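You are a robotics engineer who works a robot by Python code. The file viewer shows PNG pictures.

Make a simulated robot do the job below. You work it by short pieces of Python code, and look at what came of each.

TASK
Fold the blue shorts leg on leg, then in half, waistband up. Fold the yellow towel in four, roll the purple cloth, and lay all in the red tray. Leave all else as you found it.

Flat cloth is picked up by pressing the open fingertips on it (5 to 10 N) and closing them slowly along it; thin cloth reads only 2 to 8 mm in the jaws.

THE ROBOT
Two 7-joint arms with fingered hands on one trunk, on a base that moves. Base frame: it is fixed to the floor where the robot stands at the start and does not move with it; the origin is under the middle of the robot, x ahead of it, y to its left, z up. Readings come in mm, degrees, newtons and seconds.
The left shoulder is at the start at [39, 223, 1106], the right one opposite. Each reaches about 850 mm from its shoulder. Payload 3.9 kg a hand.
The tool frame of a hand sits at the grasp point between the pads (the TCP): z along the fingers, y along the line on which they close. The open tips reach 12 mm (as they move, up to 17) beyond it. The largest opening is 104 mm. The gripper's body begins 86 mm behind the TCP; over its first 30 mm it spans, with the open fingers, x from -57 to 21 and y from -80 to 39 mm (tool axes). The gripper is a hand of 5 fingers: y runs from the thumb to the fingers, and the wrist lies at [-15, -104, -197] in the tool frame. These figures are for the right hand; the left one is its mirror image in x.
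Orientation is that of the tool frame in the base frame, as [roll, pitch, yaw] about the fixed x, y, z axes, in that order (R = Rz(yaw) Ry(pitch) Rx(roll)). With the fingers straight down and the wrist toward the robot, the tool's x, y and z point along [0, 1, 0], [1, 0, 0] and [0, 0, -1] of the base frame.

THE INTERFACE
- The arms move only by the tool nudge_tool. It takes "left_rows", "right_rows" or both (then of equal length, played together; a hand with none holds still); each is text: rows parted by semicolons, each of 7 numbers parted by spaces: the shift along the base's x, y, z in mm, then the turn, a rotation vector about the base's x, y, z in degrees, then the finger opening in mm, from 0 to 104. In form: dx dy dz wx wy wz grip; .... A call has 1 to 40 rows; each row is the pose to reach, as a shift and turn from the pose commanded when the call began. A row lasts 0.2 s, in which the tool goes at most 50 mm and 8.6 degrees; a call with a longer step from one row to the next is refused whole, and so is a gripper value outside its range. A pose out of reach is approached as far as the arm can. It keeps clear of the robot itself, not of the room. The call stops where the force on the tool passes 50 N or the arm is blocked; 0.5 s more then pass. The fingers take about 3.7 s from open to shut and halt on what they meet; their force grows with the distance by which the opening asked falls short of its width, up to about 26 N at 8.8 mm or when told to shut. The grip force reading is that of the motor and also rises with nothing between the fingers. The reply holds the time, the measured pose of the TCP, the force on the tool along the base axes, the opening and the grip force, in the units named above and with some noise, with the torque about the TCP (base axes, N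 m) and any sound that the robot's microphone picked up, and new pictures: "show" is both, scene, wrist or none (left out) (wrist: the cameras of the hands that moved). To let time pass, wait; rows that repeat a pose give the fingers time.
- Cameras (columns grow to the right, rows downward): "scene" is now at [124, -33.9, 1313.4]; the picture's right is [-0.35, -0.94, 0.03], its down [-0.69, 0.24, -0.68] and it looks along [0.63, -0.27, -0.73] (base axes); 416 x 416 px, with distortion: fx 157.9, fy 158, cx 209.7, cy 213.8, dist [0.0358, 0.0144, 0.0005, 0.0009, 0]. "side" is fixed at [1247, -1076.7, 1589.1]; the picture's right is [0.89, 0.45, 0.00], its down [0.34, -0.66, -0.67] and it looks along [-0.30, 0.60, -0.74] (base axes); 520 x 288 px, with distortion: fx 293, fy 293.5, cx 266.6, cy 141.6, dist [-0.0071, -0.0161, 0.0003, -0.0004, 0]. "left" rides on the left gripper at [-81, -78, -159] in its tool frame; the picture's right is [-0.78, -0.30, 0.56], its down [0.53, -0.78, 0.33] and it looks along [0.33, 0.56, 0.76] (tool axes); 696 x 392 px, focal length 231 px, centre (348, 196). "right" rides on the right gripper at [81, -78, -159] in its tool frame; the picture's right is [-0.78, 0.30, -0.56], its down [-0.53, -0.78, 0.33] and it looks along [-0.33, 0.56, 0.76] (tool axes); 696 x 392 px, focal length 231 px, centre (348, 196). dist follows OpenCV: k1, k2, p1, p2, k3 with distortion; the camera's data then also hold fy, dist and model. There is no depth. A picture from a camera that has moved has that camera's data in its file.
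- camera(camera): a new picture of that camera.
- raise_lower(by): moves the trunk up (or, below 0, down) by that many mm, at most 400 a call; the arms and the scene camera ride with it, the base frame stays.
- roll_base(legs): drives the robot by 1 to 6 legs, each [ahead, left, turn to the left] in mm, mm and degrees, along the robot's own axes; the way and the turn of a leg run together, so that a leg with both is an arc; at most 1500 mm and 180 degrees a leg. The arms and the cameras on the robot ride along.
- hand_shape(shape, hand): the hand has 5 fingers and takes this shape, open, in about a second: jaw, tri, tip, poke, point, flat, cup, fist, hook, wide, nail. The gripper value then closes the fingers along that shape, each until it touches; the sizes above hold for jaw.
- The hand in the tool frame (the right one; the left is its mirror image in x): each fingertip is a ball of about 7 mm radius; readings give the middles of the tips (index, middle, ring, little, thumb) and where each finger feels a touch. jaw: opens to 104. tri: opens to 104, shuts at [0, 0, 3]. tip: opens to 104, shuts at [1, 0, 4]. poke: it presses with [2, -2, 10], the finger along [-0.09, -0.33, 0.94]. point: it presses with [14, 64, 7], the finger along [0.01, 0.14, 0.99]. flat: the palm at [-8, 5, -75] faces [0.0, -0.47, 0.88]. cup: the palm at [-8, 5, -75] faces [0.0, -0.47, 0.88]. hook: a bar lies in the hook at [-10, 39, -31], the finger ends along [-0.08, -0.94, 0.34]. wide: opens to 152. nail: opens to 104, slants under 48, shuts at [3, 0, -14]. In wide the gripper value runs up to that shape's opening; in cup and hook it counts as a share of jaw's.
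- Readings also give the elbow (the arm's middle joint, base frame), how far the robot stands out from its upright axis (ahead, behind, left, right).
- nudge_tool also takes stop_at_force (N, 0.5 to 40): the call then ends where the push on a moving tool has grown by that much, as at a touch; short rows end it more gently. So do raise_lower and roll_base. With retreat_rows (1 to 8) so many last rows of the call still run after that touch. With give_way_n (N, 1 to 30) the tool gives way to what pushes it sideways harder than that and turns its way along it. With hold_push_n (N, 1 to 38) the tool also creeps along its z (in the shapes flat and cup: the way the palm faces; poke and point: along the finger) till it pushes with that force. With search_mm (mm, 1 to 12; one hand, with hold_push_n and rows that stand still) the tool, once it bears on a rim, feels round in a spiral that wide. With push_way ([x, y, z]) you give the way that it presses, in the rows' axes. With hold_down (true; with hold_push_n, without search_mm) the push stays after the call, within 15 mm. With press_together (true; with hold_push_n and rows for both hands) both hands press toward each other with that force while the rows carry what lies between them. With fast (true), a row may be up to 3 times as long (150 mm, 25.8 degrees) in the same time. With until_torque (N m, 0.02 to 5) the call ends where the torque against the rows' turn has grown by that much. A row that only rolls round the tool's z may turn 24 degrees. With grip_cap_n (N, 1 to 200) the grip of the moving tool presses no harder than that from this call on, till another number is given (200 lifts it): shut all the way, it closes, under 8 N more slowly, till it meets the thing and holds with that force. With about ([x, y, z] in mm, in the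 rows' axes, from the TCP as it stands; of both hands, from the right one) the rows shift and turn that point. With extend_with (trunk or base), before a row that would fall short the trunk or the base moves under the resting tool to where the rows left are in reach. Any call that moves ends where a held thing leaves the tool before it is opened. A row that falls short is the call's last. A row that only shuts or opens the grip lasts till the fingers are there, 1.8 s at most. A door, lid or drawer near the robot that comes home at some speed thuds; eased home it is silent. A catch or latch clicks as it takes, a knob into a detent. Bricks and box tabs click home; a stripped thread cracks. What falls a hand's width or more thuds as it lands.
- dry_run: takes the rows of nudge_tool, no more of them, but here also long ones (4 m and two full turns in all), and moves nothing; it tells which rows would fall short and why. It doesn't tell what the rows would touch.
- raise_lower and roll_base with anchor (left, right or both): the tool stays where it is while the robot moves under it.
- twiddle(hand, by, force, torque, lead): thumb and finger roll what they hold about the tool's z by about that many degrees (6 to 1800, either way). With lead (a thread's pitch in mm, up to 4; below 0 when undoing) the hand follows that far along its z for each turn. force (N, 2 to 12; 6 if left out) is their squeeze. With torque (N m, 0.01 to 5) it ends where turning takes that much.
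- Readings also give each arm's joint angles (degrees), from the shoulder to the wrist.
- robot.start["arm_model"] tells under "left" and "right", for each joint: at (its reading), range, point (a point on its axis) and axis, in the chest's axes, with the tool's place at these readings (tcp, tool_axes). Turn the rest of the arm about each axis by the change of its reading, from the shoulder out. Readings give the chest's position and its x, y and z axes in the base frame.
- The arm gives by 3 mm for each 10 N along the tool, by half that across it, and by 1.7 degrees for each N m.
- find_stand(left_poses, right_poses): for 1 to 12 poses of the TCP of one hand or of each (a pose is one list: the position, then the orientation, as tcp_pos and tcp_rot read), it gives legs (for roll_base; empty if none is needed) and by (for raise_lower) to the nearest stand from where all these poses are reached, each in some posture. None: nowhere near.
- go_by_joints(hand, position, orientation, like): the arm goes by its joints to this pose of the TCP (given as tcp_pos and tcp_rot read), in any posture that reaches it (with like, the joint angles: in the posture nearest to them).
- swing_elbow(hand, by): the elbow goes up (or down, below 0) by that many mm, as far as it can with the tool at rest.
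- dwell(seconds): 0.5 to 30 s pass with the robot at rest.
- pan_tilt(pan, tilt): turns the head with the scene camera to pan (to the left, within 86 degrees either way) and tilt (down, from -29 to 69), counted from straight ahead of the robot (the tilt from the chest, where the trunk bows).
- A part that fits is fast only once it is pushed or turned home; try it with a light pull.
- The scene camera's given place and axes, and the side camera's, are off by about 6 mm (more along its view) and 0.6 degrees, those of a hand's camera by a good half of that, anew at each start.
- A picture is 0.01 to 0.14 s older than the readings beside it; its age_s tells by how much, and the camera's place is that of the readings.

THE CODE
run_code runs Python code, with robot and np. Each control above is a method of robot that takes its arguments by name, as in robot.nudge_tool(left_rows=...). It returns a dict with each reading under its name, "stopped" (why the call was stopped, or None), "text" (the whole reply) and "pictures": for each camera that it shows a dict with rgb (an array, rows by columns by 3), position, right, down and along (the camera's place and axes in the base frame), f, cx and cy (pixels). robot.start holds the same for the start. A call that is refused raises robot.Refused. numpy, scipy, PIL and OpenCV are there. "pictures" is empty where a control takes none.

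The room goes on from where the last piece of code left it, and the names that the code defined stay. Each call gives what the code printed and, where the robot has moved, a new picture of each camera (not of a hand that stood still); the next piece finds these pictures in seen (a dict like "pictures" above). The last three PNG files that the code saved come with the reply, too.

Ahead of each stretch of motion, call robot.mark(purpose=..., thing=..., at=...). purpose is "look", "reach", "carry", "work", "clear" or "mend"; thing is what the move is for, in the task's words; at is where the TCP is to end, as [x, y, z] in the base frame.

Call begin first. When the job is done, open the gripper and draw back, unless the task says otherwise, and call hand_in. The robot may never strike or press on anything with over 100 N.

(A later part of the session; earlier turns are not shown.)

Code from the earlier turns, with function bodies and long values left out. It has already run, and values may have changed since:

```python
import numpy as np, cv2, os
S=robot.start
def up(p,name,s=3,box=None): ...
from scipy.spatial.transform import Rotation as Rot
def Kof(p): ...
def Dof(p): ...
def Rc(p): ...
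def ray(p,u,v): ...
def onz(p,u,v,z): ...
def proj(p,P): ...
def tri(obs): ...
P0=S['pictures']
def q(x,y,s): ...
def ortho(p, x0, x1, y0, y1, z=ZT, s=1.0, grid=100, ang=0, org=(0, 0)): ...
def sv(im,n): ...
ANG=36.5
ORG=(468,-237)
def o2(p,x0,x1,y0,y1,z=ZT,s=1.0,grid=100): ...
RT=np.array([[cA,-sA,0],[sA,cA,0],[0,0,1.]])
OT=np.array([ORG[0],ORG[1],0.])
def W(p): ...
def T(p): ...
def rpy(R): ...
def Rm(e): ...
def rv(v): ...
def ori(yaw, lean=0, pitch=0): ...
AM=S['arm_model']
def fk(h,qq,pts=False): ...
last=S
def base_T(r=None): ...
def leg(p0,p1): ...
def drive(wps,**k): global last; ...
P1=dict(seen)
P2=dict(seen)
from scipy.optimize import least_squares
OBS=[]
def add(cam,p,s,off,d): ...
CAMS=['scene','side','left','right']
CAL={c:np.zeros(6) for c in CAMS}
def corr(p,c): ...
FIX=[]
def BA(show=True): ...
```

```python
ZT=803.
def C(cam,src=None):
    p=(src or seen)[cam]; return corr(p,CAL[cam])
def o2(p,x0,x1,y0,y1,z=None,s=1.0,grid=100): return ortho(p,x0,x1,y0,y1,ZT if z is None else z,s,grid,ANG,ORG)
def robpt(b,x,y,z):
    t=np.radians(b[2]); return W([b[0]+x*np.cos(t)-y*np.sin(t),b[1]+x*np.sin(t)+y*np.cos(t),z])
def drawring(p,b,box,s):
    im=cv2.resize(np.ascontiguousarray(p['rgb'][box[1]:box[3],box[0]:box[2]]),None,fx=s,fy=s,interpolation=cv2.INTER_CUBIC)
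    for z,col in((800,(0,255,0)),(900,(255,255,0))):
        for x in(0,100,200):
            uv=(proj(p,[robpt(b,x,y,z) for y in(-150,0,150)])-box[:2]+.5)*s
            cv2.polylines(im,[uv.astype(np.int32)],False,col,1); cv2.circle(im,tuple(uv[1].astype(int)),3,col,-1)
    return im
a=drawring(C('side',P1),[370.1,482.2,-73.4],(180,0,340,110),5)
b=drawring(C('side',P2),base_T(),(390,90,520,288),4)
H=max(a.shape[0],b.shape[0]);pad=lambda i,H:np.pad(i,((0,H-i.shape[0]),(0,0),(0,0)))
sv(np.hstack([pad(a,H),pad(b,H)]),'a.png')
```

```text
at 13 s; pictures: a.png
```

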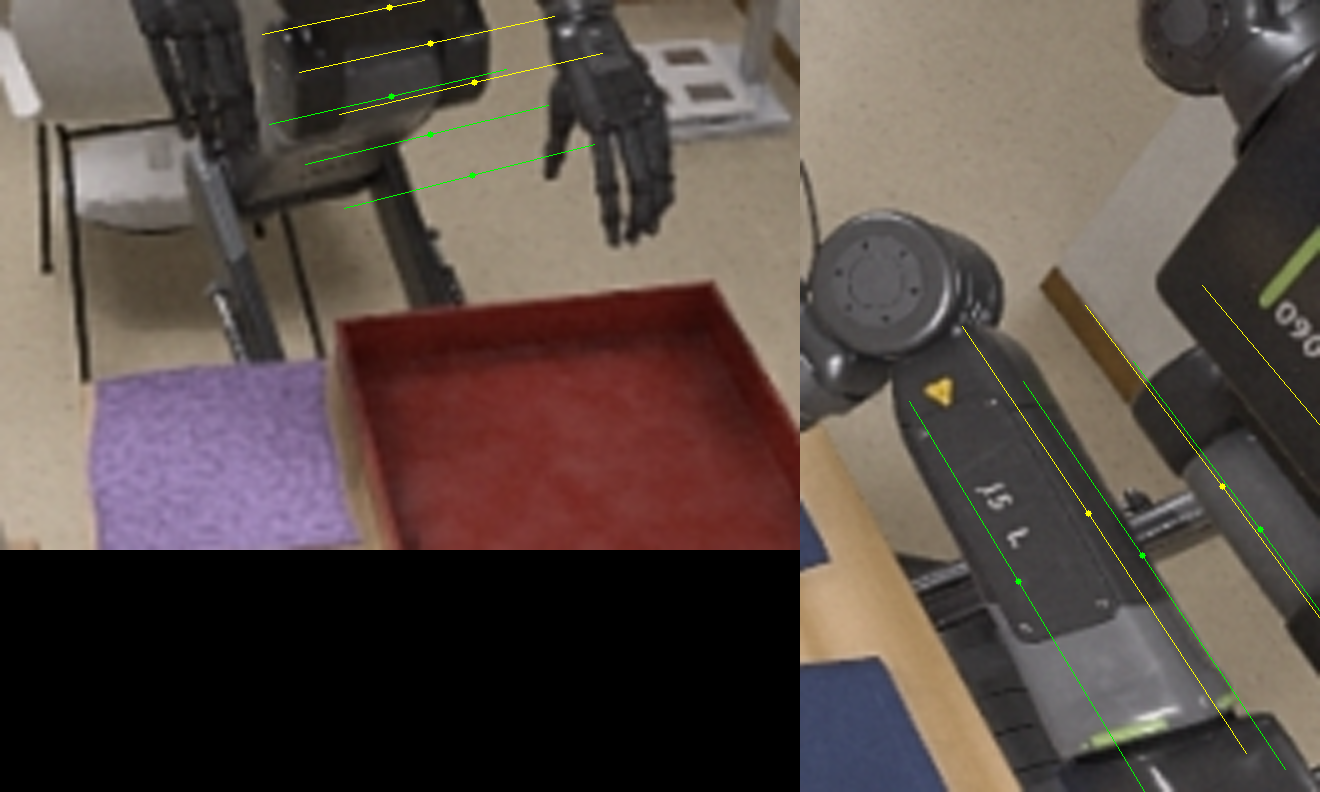

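```python
from scipy.spatial.transform import Slerp
def cur(h,r=None):
    r=r or last; return T(r[h+'_tcp_pos']),RT.T@Rm(r[h+'_tcp_rot'])
def ang(R1,R2): return np.degrees(Rot.from_matrix(R2@R1.T).magnitude())
def mix(a,b,t):
    R=Rot.from_rotvec(Rot.from_matrix(b[1]@a[1].T).as_rotvec()*t).as_matrix()@a[1]
    return (np.array(a[0])*(1-t)+np.array(b[0])*t,R,a[2]*(1-t)+b[2]*t)
GR={'left':104.,'right':104.}
def expand(paths,step=40,dang=7,start=None):
    # paths: hand -> list of (pos,R,grip); segments played together
    hs=list(paths);n=len(paths[hs[0]]);out={h:[] for h in hs}
    prev={h:(start[h] if start else (*cur(h),GR[h])) for h in hs}
    for i in range(n):
        st=step[i] if hasattr(step,'__len__') else step
        k=1
        for h in hs:
            w=paths[h][i];k=max(k,int(np.ceil(np.linalg.norm(np.array(w[0])-prev[h][0])/st-1e-6)),int(np.ceil(ang(prev[h][1],w[1])/dang-1e-6)))
        for h in hs:
            for j in range(1,k+1): out[h].append(mix(prev[h],paths[h][i],j/k))
            prev[h]=paths[h][i]
    return out
def rows(h,poses,ref=None):
    p0,R0=ref or cur(h);o=[]
    for p,R,g in poses:
        d=RT@(np.array(p)-p0);w=RT@np.degrees(Rot.from_matrix(R@R0.T).as_rotvec())
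        o.append(' '.join('%.2f'%x for x in [*d,*w,g]))
    return '; '.join(o)
def B3(b):
    return rv([0,0,b[2]]),np.array([b[0],b[1],0.])
def rebase(w,bf,bt,dz=0):
    Rf,tf=B3(bf);Rt,tt=B3(bt);M=Rt@Rf.T
    return (M@(np.array(w[0],float)-tf)+tt+[0,0,dz],M@w[1],w[2])
def dry(paths,stands=None,dz=0):
    b=base_T();k={}
    for h,ws in paths.items():
        if stands is not None: ws=[rebase(w,s,b,-dz) for w,s in zip(ws,stands)]
        k[h+'_rows']=rows(h,ws)
    r=robot.dry_run(**k); return '\n'.join(l for l in r['text'].split('\n') if 'fingertips' not in l)
def fold1(B1,B2,yl=90,yr=255,lean=12):
    L=[((543,-640,930),ori(yl+20),40),((543,-573,813),ori(yl),30),((543,-630,970),ori(yl,0,-5),0),((543,-770,1080),ori(yl,0,-15),0),
       ((543,-990,1080),ori(yl,0,-15),0),((543,-1130,970),ori(yl,0,-25),0),((543,-1190,830),ori(yl,0,-35),0)]
    Rr=[((150,-670,930),ori(yr,-lean),40),((100,-697,813),ori(yr,-lean),30),((100,-720,890),ori(yr,-lean),0),((100,-770,945),ori(yr,-lean),0),
       ((100,-990,945),ori(yr,-lean),0),((100,-1040,890),ori(yr,-lean),0),((100,-1065,825),ori(yr,-lean),0)]
    return {'left':L,'right':Rr},[B1]*4+[B2]*3
for nm,R in(('lean-12 right',ori(270,-12)),('pitch-30 left',ori(90,0,-30))): print(nm,'z axis',R[:,2].round(2))
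for B1 in([790,-600,210],[790,-640,200],[780,-660,195]):
    B2=[B1[0],B1[1]-220,B1[2]]
    print(B1,dry(*fold1(B1,B2)))
```

```text
lean-12 right z axis [-0.21  0.   -0.98]
pitch-30 left z axis [ 0.    0.5  -0.87]
[790, -600, 210] right hand would fall short: row 4, 5, 6, 7 (row 4: joint 1, 2 at its end (1 is at the shoulder); short by 19.0 mm and 0.0 degrees; another posture of the arm reaches the last pose; with extend_with the robot looks for a place from which the rows are in reach)
[790, -640, 200] right hand would fall short: row 2, 3, 4, 5, 6, 7 (row 2: joint 1, 2 at its end (1 is at the shoulder); short by 63.0 mm and 0.0 degrees; another posture of the arm reaches the last pose; with extend_with the robot looks for a place from which the rows are in reach)
[780, -660, 195] right hand would fall short: row 2, 3, 4, 5, 6, 7 (row 2: joint 1, 2 at its end (1 is at the shoulder); short by 93.0 mm and 0.0 degrees; another posture of the arm reaches the last pose; with extend_with the robot looks for a place from which the rows are in reach)
at 13 s; pictures: scene, side
```

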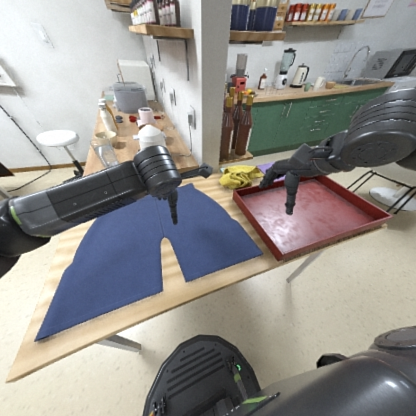

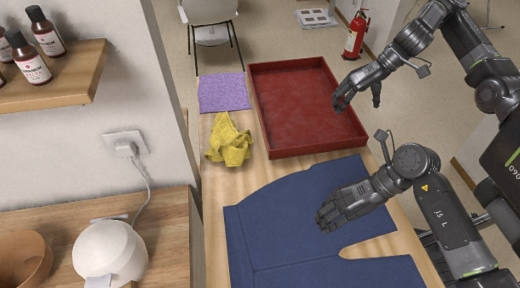

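```python
def chestT(b=None,dz=0,r=None):
    r=r or last
    Cc=RT.T@np.array(r['chest axes']).T; pc=T(r['chest position'])
    if b is not None:
        w=rebase((pc,Cc,0),base_T(r),b,dz); pc,Cc=w[0],w[1]
    return pc,Cc
def ik(h,pos,R,q0,b=None,dz=0,wq=0.02,qref=None):
    pc,Cc=chestT(b,dz); p=Cc.T@(np.array(pos)-pc); Rt=Cc.T@R
    rg=np.array(AM[h]['range']); q0=np.clip(np.array(q0,float),rg[:,0]+3.1,rg[:,1]-3.1); qr=q0 if qref is None else np.array(qref)
    def f(x):
        a,Ra=fk(h,x); return np.r_[a-p,np.degrees(Rot.from_matrix(Ra@Rt.T).as_rotvec())*3,(x-qr)*wq]
    so=least_squares(f,q0,bounds=(rg[:,0]+3,rg[:,1]-3),max_nfev=60)
    a,Ra,P=fk(h,so.x,True)
    return so.x,np.linalg.norm(so.fun[:6]),[Cc@x+pc for x in P]
def segd(a,b,c,d):
    t=np.linspace(0,1,12)[:,None];A=a+(b-a)*t;Bq=c+(d-c)*t
    return np.linalg.norm(A[:,None]-Bq[None],axis=2).min()
def caps(h,pos,R,P):
    sx=1 if h=='right' else -1; tp=lambda v:np.array(pos)+R@np.array([v[0]*sx,v[1],v[2]])
    return [(P[1],P[3],50),(P[3],P[5],45),(P[5],tp([-15,-15,-85]),45),(tp([-15,-15,-85]),tp([-15,0,-15]),40),(tp([0,-75,-158]),tp([81,-78,-159]),22)]
def check(paths,stands,q0=None,dz=0):
    qq={h:(q0[h] if q0 else last[h+'_joint angles']) for h in paths}; out=[]
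    for i,b in enumerate(stands):
        cp={};s=''
        for h in paths:
            w=paths[h][i];qq[h],e,P=ik(h,w[0],w[1],qq[h],b,dz);cp[h]=caps(h,w[0],w[1],P)
            s+=f" {h[0]} e{e:.0f} q{qq[h].round().astype(int).tolist()} elb{P[3].round().astype(int).tolist()}"
        if len(cp)==2: s+=' gap %.0f'%min(segd(x[0],x[1],y[0],y[1])-x[2]-y[2] for x in cp['left'] for y in cp['right'])
        print(i,s); out.append(dict(qq))
    return out
Q0={'left':last['left_joint angles'],'right':[80,20,60,50,-40,-60,-40]}
for B1 in([790,-600,210],[780,-640,205]):
    B2=[B1[0],B1[1]-220,B1[2]]; print(B1); o=check(*fold1(B1,B2),q0=Q0)
print(last['right_joint angles'])
```

```text
[790, -600, 210]
0  l e0 q[78, 13, -70, 128, 78, -76, 10] elb[629, -1016, 1012] r e0 q[68, -20, 43, 91, -18, -110, -81] elb[451, -653, 972] gap -28
1  l e0 q[67, 4, -85, 114, 74, -67, -15] elb[620, -960, 951] r e0 q[62, -16, 48, 72, -13, -89, -83] elb[447, -629, 942] gap -33
2  l e0 q[79, 11, -65, 120, 96, -76, -14] elb[618, -1007, 1022] r e0 q[70, -17, 45, 72, -17, -94, -77] elb[436, -644, 980] gap -28
3  l e0 q[79, 27, -42, 113, 122, -89, -28] elb[686, -1077, 1037] r e0 q[77, -19, 43, 64, -20, -93, -70] elb[429, -657, 1020] gap 80
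4  l e0 q[79, 27, -42, 113, 122, -89, -28] elb[686, -1297, 1037] r e0 q[77, -19, 43, 64, -20, -93, -70] elb[429, -877, 1020] gap 80
5  l e0 q[57, 42, -33, 100, 126, -99, -61] elb[796, -1320, 963] r e0 q[75, -20, 42, 55, -20, -81, -67] elb[438, -880, 1008] gap 183
6  l e0 q[45, 40, -35, 76, 123, -106, -90] elb[817, -1297, 917] r e0 q[72, -19, 43, 45, -19, -70, -66] elb[438, -872, 992] gap 280
[780, -640, 205]
0  l e0 q[81, 10, -74, 131, 73, -75, 22] elb[570, -1029, 1028] r e0 q[55, 0, 15, 92, 17, -112, -56] elb[413, -562, 909] gap 34
1  l e0 q[70, 2, -90, 115, 69, -63, -4] elb[567, -975, 965] r e0 q[51, 0, 15, 73, 17, -90, -63] elb[427, -555, 890] gap -10
2  l e0 q[82, 10, -68, 123, 92, -71, -4] elb[566, -1027, 1037] r e0 q[59, -2, 13, 73, 15, -97, -58] elb[405, -575, 927] gap 16
3  l e0 q[80, 30, -42, 121, 120, -83, -19] elb[645, -1115, 1041] r e0 q[68, -5, 10, 67, 12, -97, -53] elb[392, -603, 971] gap 147
4  l e0 q[80, 30, -42, 121, 120, -83, -19] elb[645, -1335, 1041] r e0 q[68, -5, 10, 67, 12, -97, -53] elb[392, -823, 971] gap 147
5  l e0 q[50, 49, -29, 112, 127, -90, -56] elb[787, -1369, 960] r e0 q[66, -8, 8, 59, 10, -86, -52] elb[407, -838, 962] gap 233
6  l e0 q[34, 48, -29, 90, 126, -97, -86] elb[827, -1345, 914] r e0 q[63, -10, 8, 50, 9, -75, -53] elb[417, -841, 950] gap 299
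[10.9, 104.5, 13.4, 132.7, 86.1, -67.7, 49.3]
at 13 s; pictures: none, as the robot has not moved
```

```python
Q0={'left':last['left_joint angles'],'right':[75,40,-60,80,70,-80,0]}
for B1 in([790,-600,210],[780,-640,205],[780,-660,200]):
    B2=[B1[0],B1[1]-220,B1[2]]; print(B1); o=check(*fold1(B1,B2),q0=Q0)
for h in('left','right'): print(h,np.array(AM[h]['axis']).round(2).tolist())
```

```text
[790, -600, 210]
0  l e0 q[78, 13, -70, 128, 78, -76, 10] elb[629, -1016, 1012] r e0 q[74, 50, -54, 91, 73, -70, -14] elb[344, -324, 1034] gap 174
1  l e0 q[67, 4, -85, 114, 74, -67, -15] elb[620, -960, 951] r e0 q[67, 41, -57, 72, 70, -57, -26] elb[345, -369, 991] gap 149
2  l e0 q[79, 11, -65, 120, 96, -76, -14] elb[618, -1007, 1022] r e0 q[75, 38, -57, 72, 70, -65, -23] elb[331, -389, 1023] gap 145
3  l e0 q[79, 27, -42, 113, 122, -89, -28] elb[686, -1077, 1037] r e0 q[83, 30, -58, 64, 69, -69, -21] elb[323, -441, 1055] gap 242
4  l e0 q[79, 27, -42, 113, 122, -89, -28] elb[686, -1297, 1037] r e0 q[83, 30, -58, 64, 69, -69, -21] elb[323, -661, 1055] gap 242
5  l e0 q[57, 42, -33, 100, 126, -99, -61] elb[796, -1320, 963] r e0 q[81, 22, -60, 55, 66, -62, -23] elb[332, -706, 1037] gap 273
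6  l e0 q[45, 40, -35, 76, 123, -106, -90] elb[817, -1297, 917] r e0 q[77, 16, -61, 45, 65, -55, -26] elb[345, -737, 1014] gap 308
[780, -640, 205]
0  l e0 q[81, 10, -74, 131, 73, -75, 22] elb[570, -1029, 1028] r e0 q[74, 49, -54, 92, 74, -71, -18] elb[357, -333, 1032] gap 153
1  l e0 q[70, 2, -90, 115, 69, -63, -4] elb[567, -975, 965] r e0 q[67, 39, -58, 73, 71, -57, -29] elb[356, -379, 988] gap 133
2  l e0 q[82, 10, -68, 123, 92, -71, -4] elb[566, -1027, 1037] r e0 q[75, 37, -57, 74, 72, -65, -25] elb[341, -398, 1021] gap 124
3  l e0 q[80, 30, -42, 121, 120, -83, -19] elb[645, -1115, 1041] r e0 q[83, 29, -58, 67, 71, -70, -23] elb[329, -446, 1052] gap 232
4  l e0 q[80, 30, -42, 121, 120, -83, -19] elb[645, -1335, 1041] r e0 q[83, 29, -58, 67, 71, -70, -23] elb[329, -666, 1052] gap 232
5  l e0 q[50, 49, -29, 112, 127, -90, -56] elb[787, -1369, 960] r e0 q[80, 21, -60, 59, 67, -63, -24] elb[335, -710, 1032] gap 273
6  l e0 q[34, 48, -29, 90, 126, -97, -86] elb[827, -1345, 914] r e0 q[76, 16, -62, 50, 66, -56, -27] elb[346, -738, 1008] gap 308
[780, -660, 200]
0  l e0 q[82, 11, -75, 132, 70, -75, 29] elb[536, -1031, 1036] r e0 q[75, 43, -55, 88, 75, -71, -22] elb[373, -345, 1030] gap 149
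1  l e0 q[72, 2, -91, 115, 66, -62, 2] elb[536, -978, 973] r e0 q[69, 34, -58, 68, 72, -58, -34] elb[371, -394, 987] gap 122
2  l e0 q[84, 11, -70, 125, 89, -69, 3] elb[535, -1033, 1047] r e0 q[77, 31, -58, 69, 73, -66, -30] elb[356, -411, 1022] gap 115
3  l e0 q[81, 33, -42, 125, 118, -79, -14] elb[617, -1135, 1047] r e0 q[84, 24, -58, 63, 72, -70, -27] elb[345, -459, 1055] gap 222
4  l e0 q[81, 33, -42, 125, 118, -79, -14] elb[617, -1355, 1047] r e0 q[84, 24, -58, 63, 72, -70, -27] elb[345, -679, 1055] gap 222
5  l e0 q[45, 55, -25, 119, 128, -85, -54] elb[782, -1398, 966] r e0 q[81, 16, -61, 54, 69, -63, -28] elb[351, -722, 1036] gap 273
6  l e0 q[25, 54, -24, 98, 128, -91, -86] elb[831, -1376, 922] r e0 q[77, 10, -62, 45, 68, -56, -32] elb[362, -752, 1012] gap 308
left [[-0.0, -1.0, 0.0], [-0.01, 0.0, 1.0], [-0.99, -0.17, -0.01], [0.04, -0.21, -0.98], [-0.06, 0.97, -0.21], [-0.72, -0.19, -0.67], [-0.68, 0.0, 0.73]]
right [[-0.0, -1.0, 0.0], [-0.98, -0.0, -0.19], [-0.05, -0.97, 0.25], [-0.41, 0.24, 0.88], [0.7, 0.7, 0.13], [0.55, -0.65, 0.52], [0.68, -0.0, -0.73]]
at 13 s; pictures: none, as the robot has not moved
```

```python
def torso_gap(cp,b,dz=0):
    Rb,tb=B3(b);g=1e9
    for a,c,r in cp[1:]:
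        for t in np.linspace(0,1,8):
            p=Rb.T@(a+(c-a)*t-tb);d=np.maximum(np.abs(p-[0,0,1040+dz])-[110,135,170],0);g=min(g,np.linalg.norm(d)-r)
    return g
def score(paths,stands,q0,dz=0):
    qq=dict(q0);E=0;G=1e9;TG=1e9;M=1e9
    for i,b in enumerate(stands):
        cp={}
        for h in paths:
            w=paths[h][i];qq[h],e,P=ik(h,w[0],w[1],qq[h],b,dz);cp[h]=caps(h,w[0],w[1],P);E=max(E,e);TG=min(TG,torso_gap(cp[h],b,dz))
            rg=np.array(AM[h]['range']);M=min(M,np.minimum(qq[h]-rg[:,0],rg[:,1]-qq[h]).min())
        if len(cp)==2: G=min(G,min(segd(x[0],x[1],y[0],y[1])-x[2]-y[2] for x in cp['left'] for y in cp['right']))
    return dict(err=round(E),gap=round(G),torso=round(TG),marg=round(M))
for B1 in([780,-660,200],[780,-720,200],[780,-760,195],[780,-780,190],[790,-800,185],[790,-720,205]):
    for lean in(12,22):
        print(B1,lean,score(*fold1(B1,B1,lean=lean),Q0))
```

```text
[780, -660, 200] 12 {'err': 71, 'gap': 115, 'torso': 3, 'marg': 3}
[780, -660, 200] 22 {'err': 62, 'gap': 121, 'torso': 3, 'marg': 3}
[780, -720, 200] 12 {'err': 40, 'gap': 74, 'torso': -18, 'marg': 3}
[780, -720, 200] 22 {'err': 29, 'gap': 79, 'torso': -18, 'marg': 3}
[780, -760, 195] 12 {'err': 36, 'gap': 51, 'torso': -22, 'marg': 3}
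[780, -760, 195] 22 {'err': 24, 'gap': 59, 'torso': -22, 'marg': 3}
[780, -780, 190] 12 {'err': 41, 'gap': 41, 'torso': -16, 'marg': 3}
[780, -780, 190] 22 {'err': 29, 'gap': 52, 'torso': -16, 'marg': 3}
[790, -800, 185] 12 {'err': 54, 'gap': 25, 'torso': 2, 'marg': 3}
[790, -800, 185] 22 {'err': 42, 'gap': 40, 'torso': 2, 'marg': 3}
[790, -720, 205] 12 {'err': 32, 'gap': 66, 'torso': -16, 'marg': 3}
[790, -720, 205] 22 {'err': 20, 'gap': 71, 'torso': -16, 'marg': 3}
at 13 s; pictures: none, as the robot has not moved
```

```python
def rep(r=None):
    r=r or last
    print('t',r['time_s'],'stopped:',r['stopped'],'base',base_T(r).round(1),'chest z',r['chest position'][2])
    for h in('left','right'):
        p,R=cur(h,r);print(h,p.round(1),'y',R[:,1].round(2),'z',R[:,2].round(2),'F',(RT.T@np.array(r[h+'_force'])).round(1),'w',r[h+'_gripper_width'],'gf',r[h+'_grip_force'],'q',np.round(r[h+'_joint angles']).astype(int).tolist())
    known=set(S.keys())
    for k,v in r.items():
        if k not in known: print('  *',k,':',v)
def tips(h,r=None):
    r=r or last;p,R=cur(h,r);return (np.array(r[h+'_fingertips'])@R.T+p).round(1)
def gj(h,pos,R,like):
    global last
    last=robot.go_by_joints(hand=h,position=W(pos).tolist(),orientation=rpy(RT@R).tolist(),like=[float(x) for x in like]);return last
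B1=[805,-615,205]
print(score(*fold1(B1,[805,-850,205]),Q0))
robot.mark(purpose='reach',thing='blue shorts',at=W([100,-697,815]).tolist())
drive([B1])
qq,e,_=ik('right',(170,-640,940),ori(255,-12),Q0['right']);print(qq.round(),e)
gj('right',(170,-640,940),ori(255,-12),qq);rep()
```

```text
{'err': 0, 'gap': 136, 'torso': 42, 'marg': 16}
[[18.6, -277.2, 24.5]] None [ 807.4 -620.2 -155.4]
[ 75.  48. -53.  90.  76. -72. -19.] 0.00504503590064855
t 19.3 stopped: None base [ 807.4 -620.2 -155.4] chest z 1109.5
left [ 319.5 -784.8  942.2] y [-0.91 -0.42 -0.  ] z [ 0. -0. -1.] F [ 0.2 -0.3  0.2] w 103.6 gf 0.2 q [90, 10, -78, 96, 49, -97, 79]
right [ 170.3 -640.   939.9] y [-0.26 -0.97  0.  ] z [-0.2   0.05 -0.98] F [0.2 0.1 0. ] w 103.6 gf 0.0 q [75, 48, -53, 91, 76, -72, -19]
at 19 s; pictures: scene, right, left, side
```

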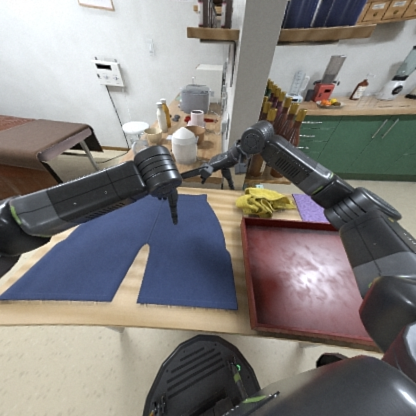

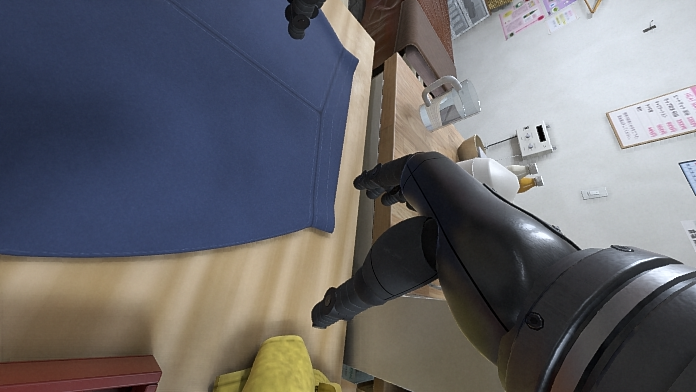

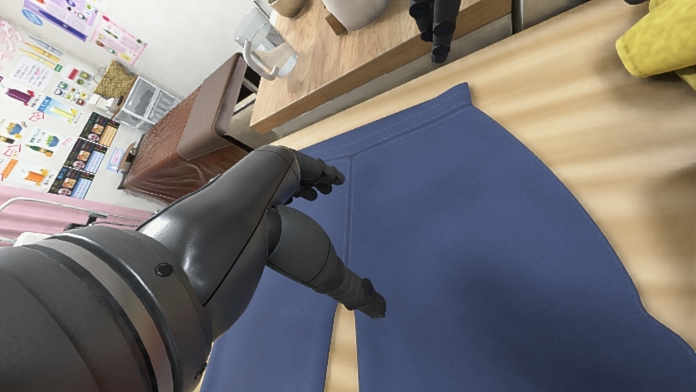

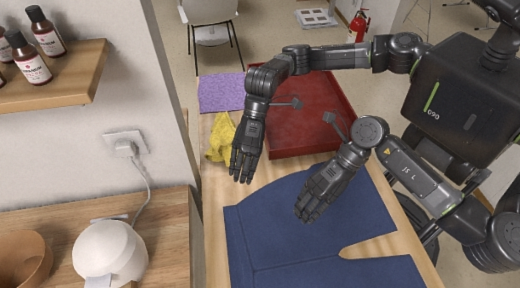

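```python
P3=dict(seen)
add('right',P3['right'],1,(0,0),dict(wR=(333,233),jR=(311,227),wL=(358,59),seam=(322,111)))
add('left',P3['left'],1,(0,0),dict(wR=(467,82),jR=(472,104),seam=(351,155),cr=(344,302),nR=(641,302)))
add('scene',P1['scene'],5,(100,40),dict(wL=(648,452)))
OBS[:]=[o for o in OBS if not(o[0]=='scene' and o[2]=='tFL')]
PTS=BA()
def go(paths,step=40,dang=7,ref=None,**k):
    global last
    ex=expand(paths,step,dang,start=({h:(*ref[h],GR[h]) for h in paths} if ref else None));n=len(next(iter(ex.values())))
    assert n<=40,n
    last=robot.nudge_tool(**{h+'_rows':rows(h,ex[h],ref[h] if ref else None) for h in ex},**k)
    for h in ex: GR[h]=ex[h][-1][2]
    return last
pre={'left':[((470,-680,930),ori(135),70),((540,-590,885),ori(95),34)],
     'right':[((125,-680,885),ori(258,-12),70),((102,-698,850),ori(262,-12),34)]}
print(dry(pre))
```

```text
scene [-2.   -1.27  7.67  0.   -0.41 -0.06]
side [ 2.15 -0.73  4.69 -0.17  0.4   0.05]
left [ 0.13  3.01 -5.99 -0.09  0.07 -0.27]
right [ 1.99  0.48 -3.05  0.01 -0.33 -0.1 ]
cr [ 373.4 -878.2  806.7]
hiL [ 562.9 -911.   801.1]
hiR [ 560.3 -839.4  800.7]
hoL [  564.2 -1195.4   805. ]
hoR [ 558.1 -558.2  805.9]
jR [ 118.3 -684.3  807.7]
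nR [ 361.3 -590.4  794.6]
pFL [ 224.6 -266.2  809.9]
pFR [  21.3 -264.7  808.7]
pNL [228.5 -24.4 810.2]
pNR [ 22.8 -18.8 807.5]
seam [ 144.2 -882.   808.8]
tFL [ 592.3 -525.1  852.2]
tFR [ 248.6 -529.7  851.6]
tNL [585.9 -24.2 852.8]
tNR [240.4 -26.9 853.3]
wL [   88.2 -1075.7   816.4]
wR [  78.9 -685.8  809.8]
rms 1.031076453167467 [('side', 'nR', np.float64(1.5)), ('left', 'tNR', np.float64(-1.8)), ('left', 'tNR', np.float64(1.9)), ('right', 'tNR', np.float64(1.3)), ('right', 'tFR', np.float64(1.7)), ('left', 'nR', np.float64(-7.9)), ('left', 'cr', np.float64(1.8)), ('left', 'cr', np.float64(-7.7))]
every row is in reach
at 19 s; pictures: scene, side
```

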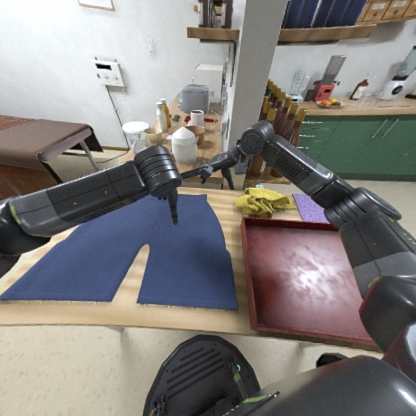

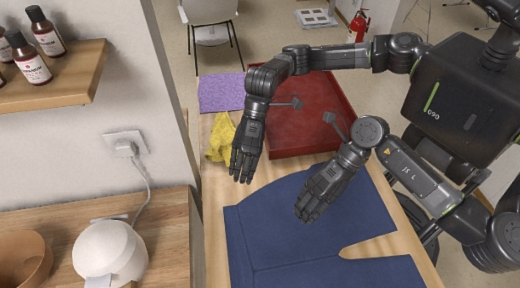

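```python
OBS[:]=[o for o in OBS if not(o[2]=='nR' or (o[1] is P3['left'] and o[2]=='cr'))]
PTS=BA()
robot.mark(purpose='reach',thing='blue shorts',at=W([540,-578,815]).tolist())
go(pre,step=30);rep()
for h in GR: print(h,last[h+'_fingertips']);print(tips(h))
```

```text
scene [-2.95 -2.25 10.41 -0.04 -0.34  0.05]
side [ 1.   -0.44  7.74 -0.17  0.45  0.16]
left [ 0.61  1.72 -4.28 -0.03  0.04 -0.08]
right [ 2.07  0.61 -0.52  0.04 -0.38  0.07]
cr [ 370.2 -878.2  804.2]
hiL [ 560.7 -910.6  801. ]
hiR [ 558.3 -839.2  800.5]
hoL [  561.  -1195.1   803.9]
hoR [ 556.6 -558.4  805.3]
jR [ 118.5 -684.   808.3]
pFL [ 224.4 -266.9  809.2]
pFR [  21.8 -264.6  808.3]
pNL [228.8 -25.6 809.9]
pNR [ 23.9 -19.7 806.5]
seam [ 143.5 -880.7  809.3]
tFL [ 590.6 -526.   851.9]
tFR [ 248.  -529.4  850.7]
tNL [585.6 -26.6 852.5]
tNR [240.9 -28.3 852.4]
wL [   85.2 -1079.6   813.6]
wR [  79.2 -685.4  810.2]
rms 0.493700733092261 [('left', 'tNR', np.float64(-1.6)), ('left', 'tNR', np.float64(2.1)), ('right', 'tFR', np.float64(1.6)), ('right', 'pFL', np.float64(-1.4))]
t 23.8 stopped: None base [ 807.4 -620.2 -155.4] chest z 1109.9
left [ 541.  -590.4  886.1] y [-0.09  1.    0.01] z [ 0.    0.01 -1.  ] F [-0.2 -0.3  0. ] w 34.0 gf 0.2 q [80, 8, -82, 119, 80, -65, -1]
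right [ 101.8 -697.7  850. ] y [-0.14 -0.99  0.  ] z [-0.21  0.03 -0.98] F [ 0.2 -0.   0.2] w 34.0 gf 0.0 q [73, 32, -55, 62, 76, -63, -42]
  * left joints allow a turn about the tool's z of : [120.0, -80.0]
  * right joints allow a turn about the tool's z of : [160.0, -30.0]
left [[-5.5, 24.3, 4.4], [10.6, 23.5, 4.0], [26.2, 25.4, 0.3], [41.9, 26.5, -12.7], [0.7, -25.1, 2.9]]
[[ 544.4 -565.7  881.8]
 [ 528.4 -567.9  882.2]
 [ 512.7 -567.4  885.9]
 [ 497.  -567.7  898.9]
 [ 542.5 -615.5  883.1]]
right [[6.3, 22.6, 3.9], [-11.3, 24.1, 4.2], [-27.1, 25.1, 0.2], [-43.1, 25.8, -11.3], [0.0, -24.8, 2.9]]
[[ 103.8 -720.8  844.8]
 [  86.5 -719.8  848.3]
 [  71.9 -718.7  855.6]
 [  58.8 -717.6  870.2]
 [ 104.7 -673.   847.2]]
at 24 s; pictures: scene, right, left, side
```

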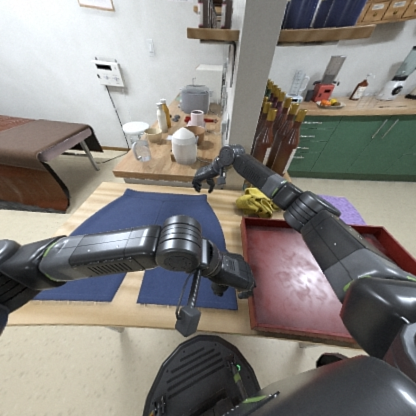

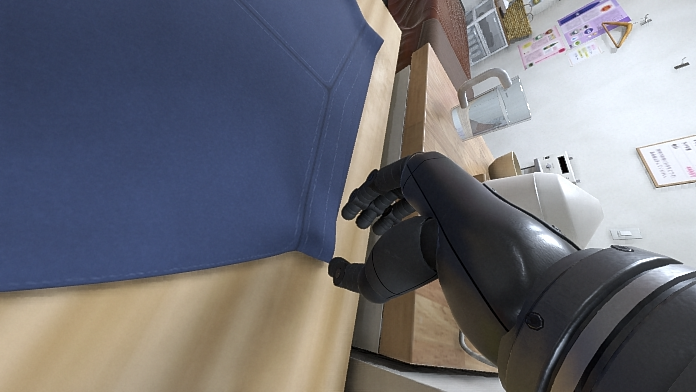

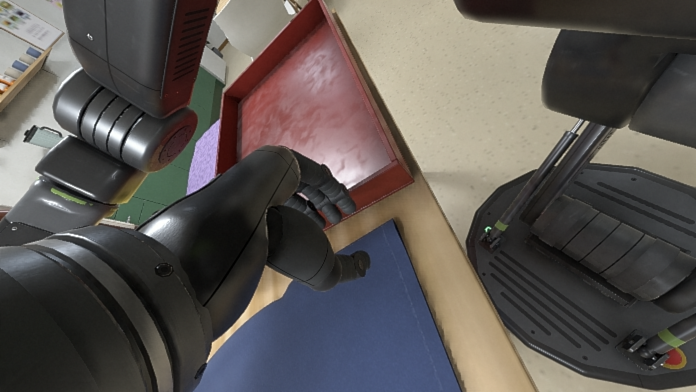

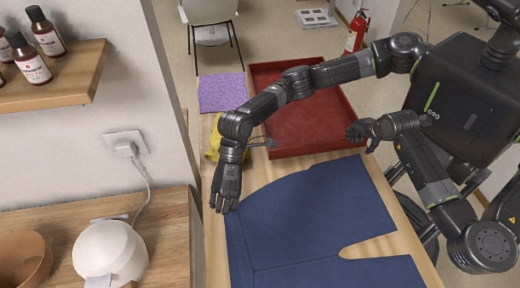

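```python
P4=dict(seen)
def Wn(P): return np.atleast_2d(P)@RT.T+OT
def crop(cam,box,s,pts=None,src=None):
    p=C(cam,src);im=cv2.resize(np.ascontiguousarray(p['rgb'][box[1]:box[3],box[0]:box[2]]),None,fx=s,fy=s,interpolation=cv2.INTER_CUBIC)
    if pts is not None:
        for u in (proj(p,Wn(pts))-box[:2]+.5)*s: cv2.circle(im,(int(u[0]),int(u[1])),3,(0,255,0),-1)
    return im
def hs(*ims):
    H=max(i.shape[0] for i in ims);return np.hstack([pad(i,H) for i in ims])
def gam(im,g=.7): return (255*(im/255.)**g).astype(np.uint8)
sv(gam(hs(crop('left',(290,160,440,300),5,np.vstack([tips('left'),T(PTS['hoR'])])),crop('right',(280,160,430,300),5,np.vstack([tips('right'),T(PTS['wR']),T(PTS['jR'])])))),'a.png')
print(T(onz(C('left'),392,219,805)),T(onz(C('right'),296,250,808)))
```

```text
[ 557.21257316 -557.9663294   805.        ] [ 118.57936738 -683.72231979  808.        ]
at 24 s; pictures: a.png
```

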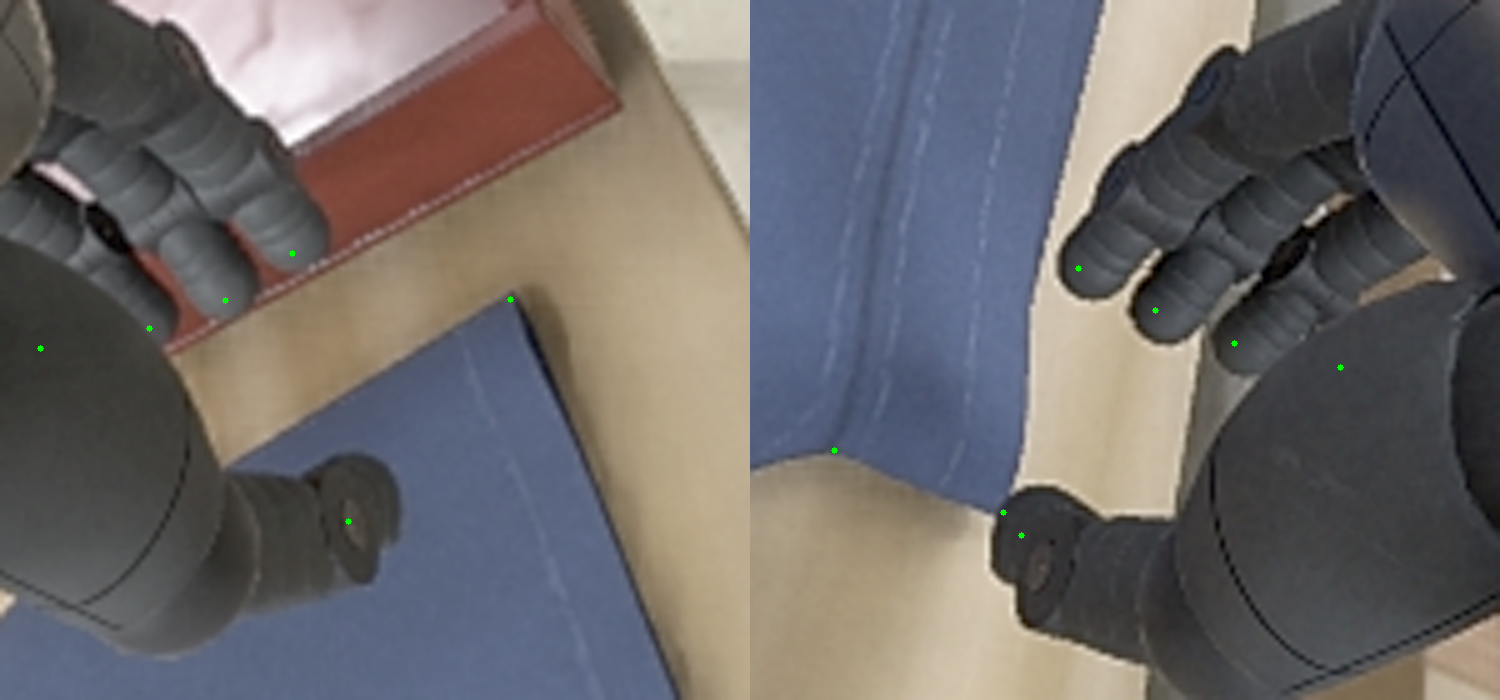

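```python
def toolpt(h,u,v,x=6,src=None):
    o,d=ray(C(h,src),u,v);p,R=cur(h);o=R.T@(T(o)-p);d=R.T@RT.T@d;return (o+d*(x-o[0])/d[0]).round()
for nm,(X,Y) in dict(tip=(1090,268),dip=(1130,185),dipout=(1108,170),pip=(1210,95),pipout=(1195,75),piptop=(1228,47),prox=(1300,25)).items():
    u,v=q(X-750,Y,5);print(nm,toolpt('right',u+280,v+160,6))
print(T(onz(C('left'),*(np.array(q(621,105,5))+[290,160]),801)),T(onz(C('left'),*(np.array(q(200,340,5))+[290,160]),801)))
```

```text
tip [ 6. 21. -0.]
dip [ 6. 38. -4.]
dipout [ 6. 47.  8.]
pip [  6.  51. -22.]
pipout [  6.  60. -14.]
piptop [  6.  62. -23.]
prox [  6.  55. -44.]
[ 597.59474842 -524.12118554  801.        ] [ 467.27114165 -526.56726997  801.        ]
at 24 s; pictures: none, as the robot has not moved
```

```python
go({'left':[((540,-582,835),ori(92),34),((540,-582,805),ori(92),34)],
    'right':[((104,-701,835),ori(265,-12,-5),34),((104,-701,805),ori(265,-12,-5),34)]},step=[25,6],stop_at_force=3)
rep()
for h in GR: print(tips(h))
```

```text
t 27.2 stopped: stopped in row 6 (left hand): the force on the tool changed by as much as was asked; the commanded pose now lies on the row's line, as far along as the tool got base [ 807.4 -620.3 -155.4] chest z 1109.9
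left [ 540.  -583.4  825.5] y [-0.03  1.   -0.01] z [ 0.   -0.01 -1.  ] F [ 0.4 -1.9  0.8] w 34.0 gf 0.2 q [75, 7, -88, 114, 75, -61, -8]
right [ 103.8 -701.4  825. ] y [-0.07 -0.99  0.08] z [-0.21 -0.07 -0.98] F [ 0.3 -0.1  0.2] w 34.0 gf 0.1 q [69, 32, -52, 59, 82, -60, -53]
  * left_touch : [None, [11.4, 54.4, -24.2], None, None, None]
  * left joints allow a turn about the tool's z of : [110.0, -90.0]
  * right joints allow a turn about the tool's z of : [170.0, -30.0]
  * stopped in row 6 (left hand) : the force on the tool changed by as much as was asked; the commanded pose now lies on the row's line, as far along as the tool got
[[ 544.6 -559.   821. ]
 [ 526.8 -560.2  821.5]
 [ 512.9 -559.   825. ]
 [ 497.2 -558.3  838. ]
 [ 540.2 -608.5  822.7]]
[[ 107.5 -724.6  821.7]
 [  90.2 -724.7  825.2]
 [  75.6 -724.1  832.4]
 [  62.4 -722.7  847. ]
 [ 104.8 -676.9  820.1]]
at 27 s; pictures: scene, right, left, side
```

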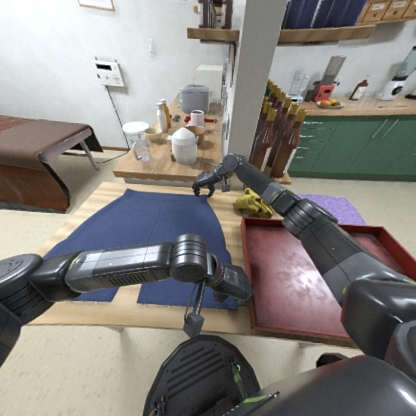

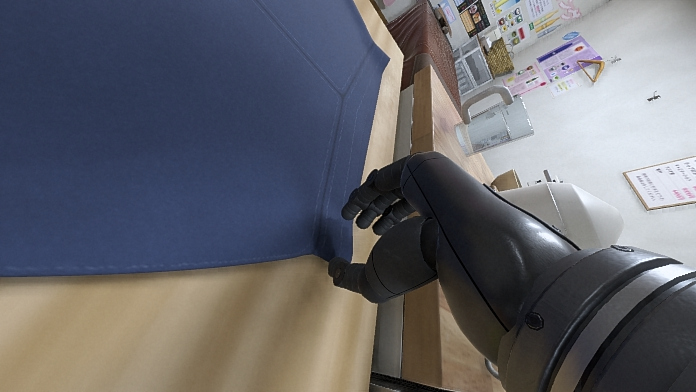

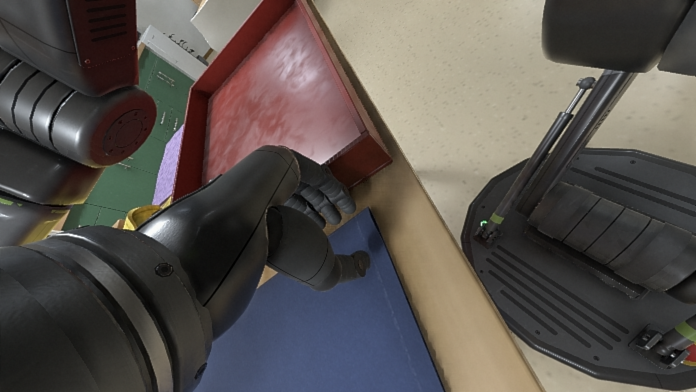

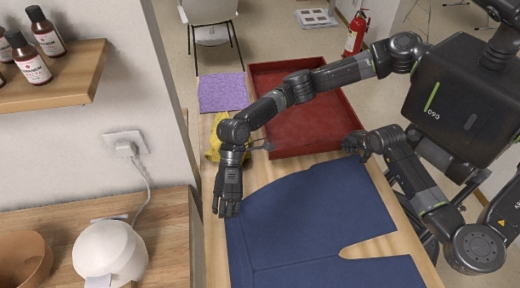

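```python
go({'left':[((540,-587,823),ori(92),34),((540,-587,803),ori(92),34)],
    'right':[((104,-701,823),ori(265,-12,-5),34),((104,-701,803),ori(265,-12,-5),34)]},step=[25,5],stop_at_force=4)
rep()
for h in GR: print(tips(h))
```

```text
t 28.4 stopped: stopped in row 3 (left hand): the force on the tool changed by as much as was asked; the commanded pose now lies on the row's line, as far along as the tool got base [ 807.4 -620.2 -155.4] chest z 1109.9
left [ 540.2 -585.5  821.7] y [-0.04  1.    0.01] z [-0.01  0.01 -1.  ] F [ 0.4 -0.4  0.4] w 34.8 gf 0.1 q [74, 8, -88, 115, 74, -60, -8]
right [ 104.2 -699.8  820.6] y [-0.07 -0.99  0.08] z [-0.21 -0.07 -0.97] F [ 0.3 -0.1  0.1] w 34.0 gf 0.0 q [68, 32, -52, 59, 82, -59, -53]
  * left_touch : [None, [11.3, 55.9, -27.7], None, None, None]
  * left joints allow a turn about the tool's z of : [110.0, -90.0]
  * right joints allow a turn about the tool's z of : [170.0, -30.0]
  * stopped in row 3 (left hand) : the force on the tool changed by as much as was asked; the commanded pose now lies on the row's line, as far along as the tool got
[[ 544.7 -561.   817.5]
 [ 528.7 -560.3  818.2]
 [ 513.  -561.1  821.8]
 [ 497.4 -560.7  834.8]
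 [ 540.4 -610.6  818.6]]
[[ 107.9 -723.1  817.4]
 [  90.6 -723.1  820.8]
 [  76.  -722.5  828.1]
 [  62.8 -721.   842.7]
 [ 105.3 -675.4  815.7]]
at 28 s; pictures: scene, right, left, side
```

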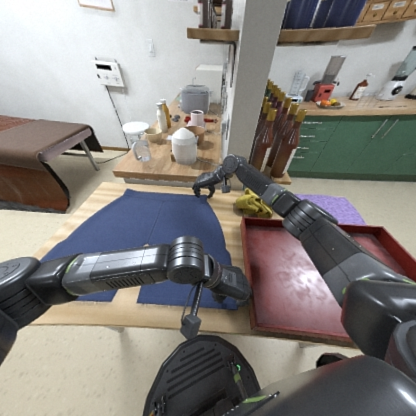

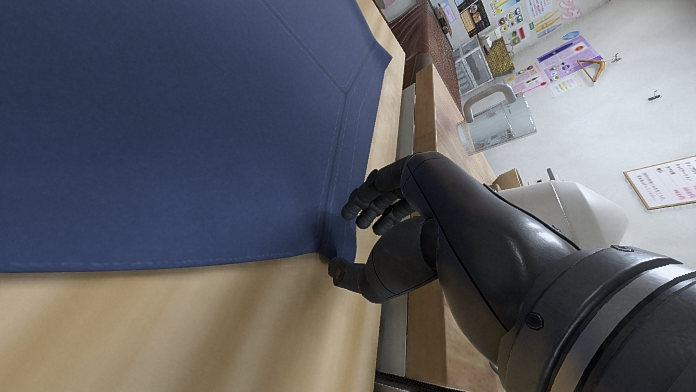

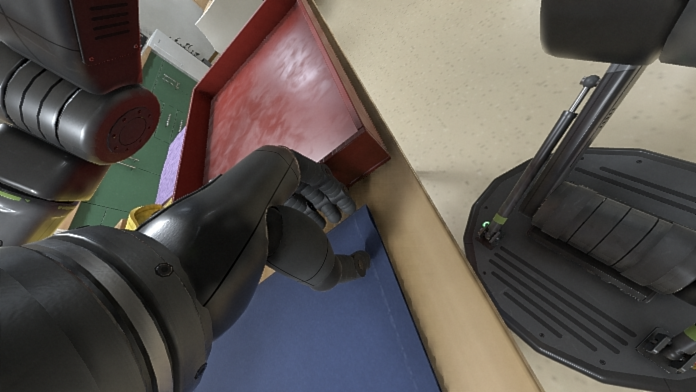

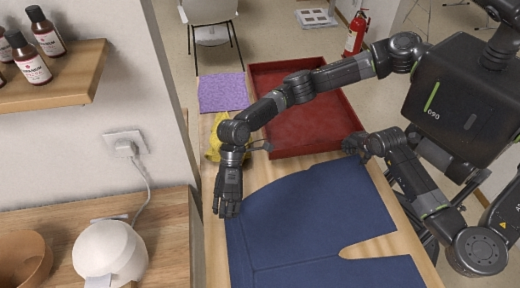

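```python
def st(h,d=(0,0,0),g=None,R=None):
    p,R0=cur(h);return (p+np.array(d,float),R0 if R is None else R,GR[h] if g is None else g)
go({'left':[st('left',(0,-4.5,0))]*5,'right':[st('right',(0,-1,0))]*5},hold_push_n=7)
rep()
for h in GR: print(tips(h))
```

```text
t 29.9 stopped: None base [ 807.4 -620.2 -155.4] chest z 1110.1
left [ 540.3 -590.1  813.1] y [-0.04  1.    0.01] z [-0.01  0.   -1.  ] F [-0.2 -0.9  9.4] w 35.1 gf 0.1 q [73, 9, -89, 115, 74, -60, -10]
right [ 102.4 -702.9  813.6] y [-0.07 -0.99  0.08] z [-0.22 -0.07 -0.97] F [1.6 1.  7.1] w 32.9 gf 0.1 q [68, 31, -52, 57, 82, -59, -54]
  * left_mean force : [0.34, -0.49, 4.45]
  * right_mean force : [0.19, 1.2, 3.57]
  * right_touch : [None, None, None, None, [3.0, -29.2, 11.6]]
  * left joints allow a turn about the tool's z of : [120.0, -90.0]
  * right joints allow a turn about the tool's z of : [160.0, -30.0]
[[ 544.8 -565.6  808.8]
 [ 527.7 -566.9  808.8]
 [ 513.1 -565.7  813.1]
 [ 497.5 -565.2  826.2]
 [ 540.5 -615.2  810.1]]
[[ 105.6 -728.6  810.2]
 [  88.8 -726.1  813.8]
 [  74.2 -725.5  821.1]
 [  61.1 -724.1  835.8]
 [ 103.5 -678.4  808.7]]
at 30 s; pictures: scene, right, left, side
```

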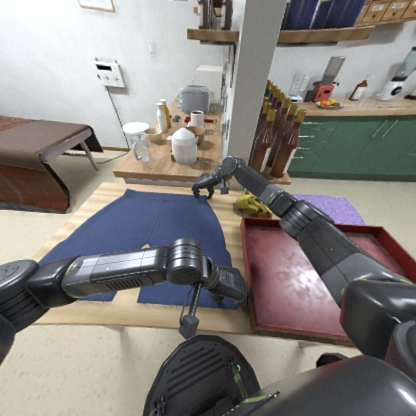

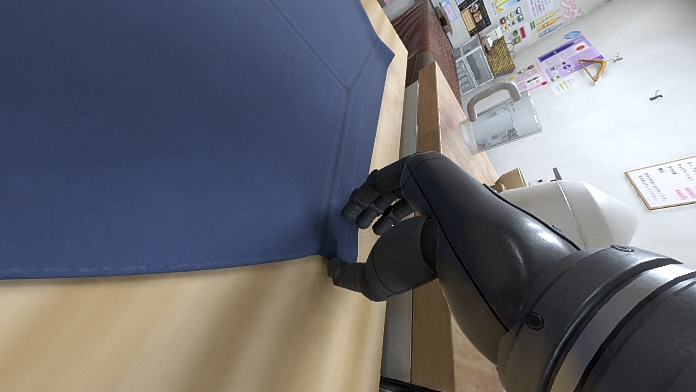

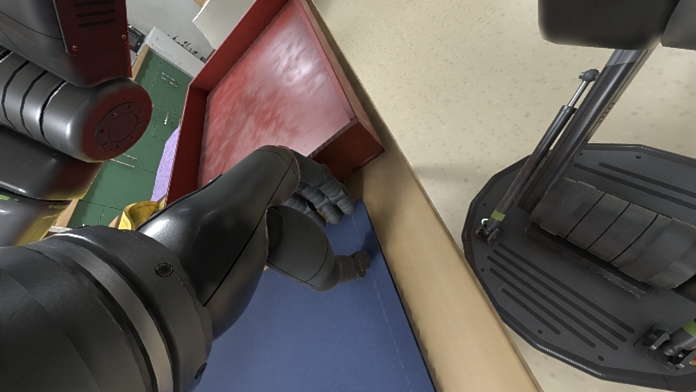

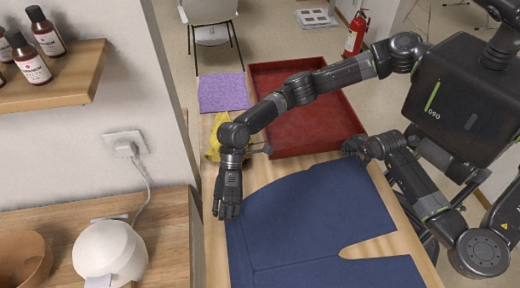

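```python
robot.mark(purpose='work',thing='blue shorts',at=W([540,-590,813]).tolist())
gs=[29,24,19,14,8,0,0,0]
go({h:[st(h,g=g) for g in gs] for h in('left','right')},hold_push_n=7)
rep()
for h in GR: print(tips(h))
def both(s=5):
    a=robot.camera(camera='left')['pictures'];b=robot.camera(camera='right')['pictures']
    return gam(hs(crop('left',(290,160,440,300),s,src=a),crop('right',(260,160,410,300),s,src=b)))
sv(both(),'a.png')
```

```text
t 33.3 stopped: None base [ 807.4 -620.3 -155.4] chest z 1110.0
left [ 540.8 -589.5  812. ] y [-0.03  1.    0.01] z [-0.01  0.01 -1.  ] F [ 0.5 -1.6  8. ] w 7.4 gf 25.9 q [73, 9, -89, 114, 74, -60, -10]
right [ 101.1 -703.8  811.9] y [-0.07 -0.99  0.1 ] z [-0.22 -0.08 -0.97] F [ 0.3 -0.3  7.7] w 7.8 gf 25.4 q [68, 31, -51, 57, 82, -58, -55]
  * left_mean force : [-0.04, -0.58, 6.57]
  * right_mean force : [1.09, 0.1, 6.11]
  * left joints allow a turn about the tool's z of : [120.0, -90.0]
  * right joints allow a turn about the tool's z of : [160.0, -30.0]
[[ 544.1 -577.7  808. ]
 [ 528.7 -580.5  808.1]
 [ 512.7 -583.6  811. ]
 [ 497.2 -583.2  824.8]
 [ 539.8 -593.7  811.6]]
[[ 106.8 -717.4  808. ]
 [  90.1 -714.1  812. ]
 [  74.1 -708.9  818.4]
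 [  61.3 -707.7  832.6]
 [ 102.6 -704.2  812.2]]
at 33 s; pictures: scene, right, left, side, a.png
```

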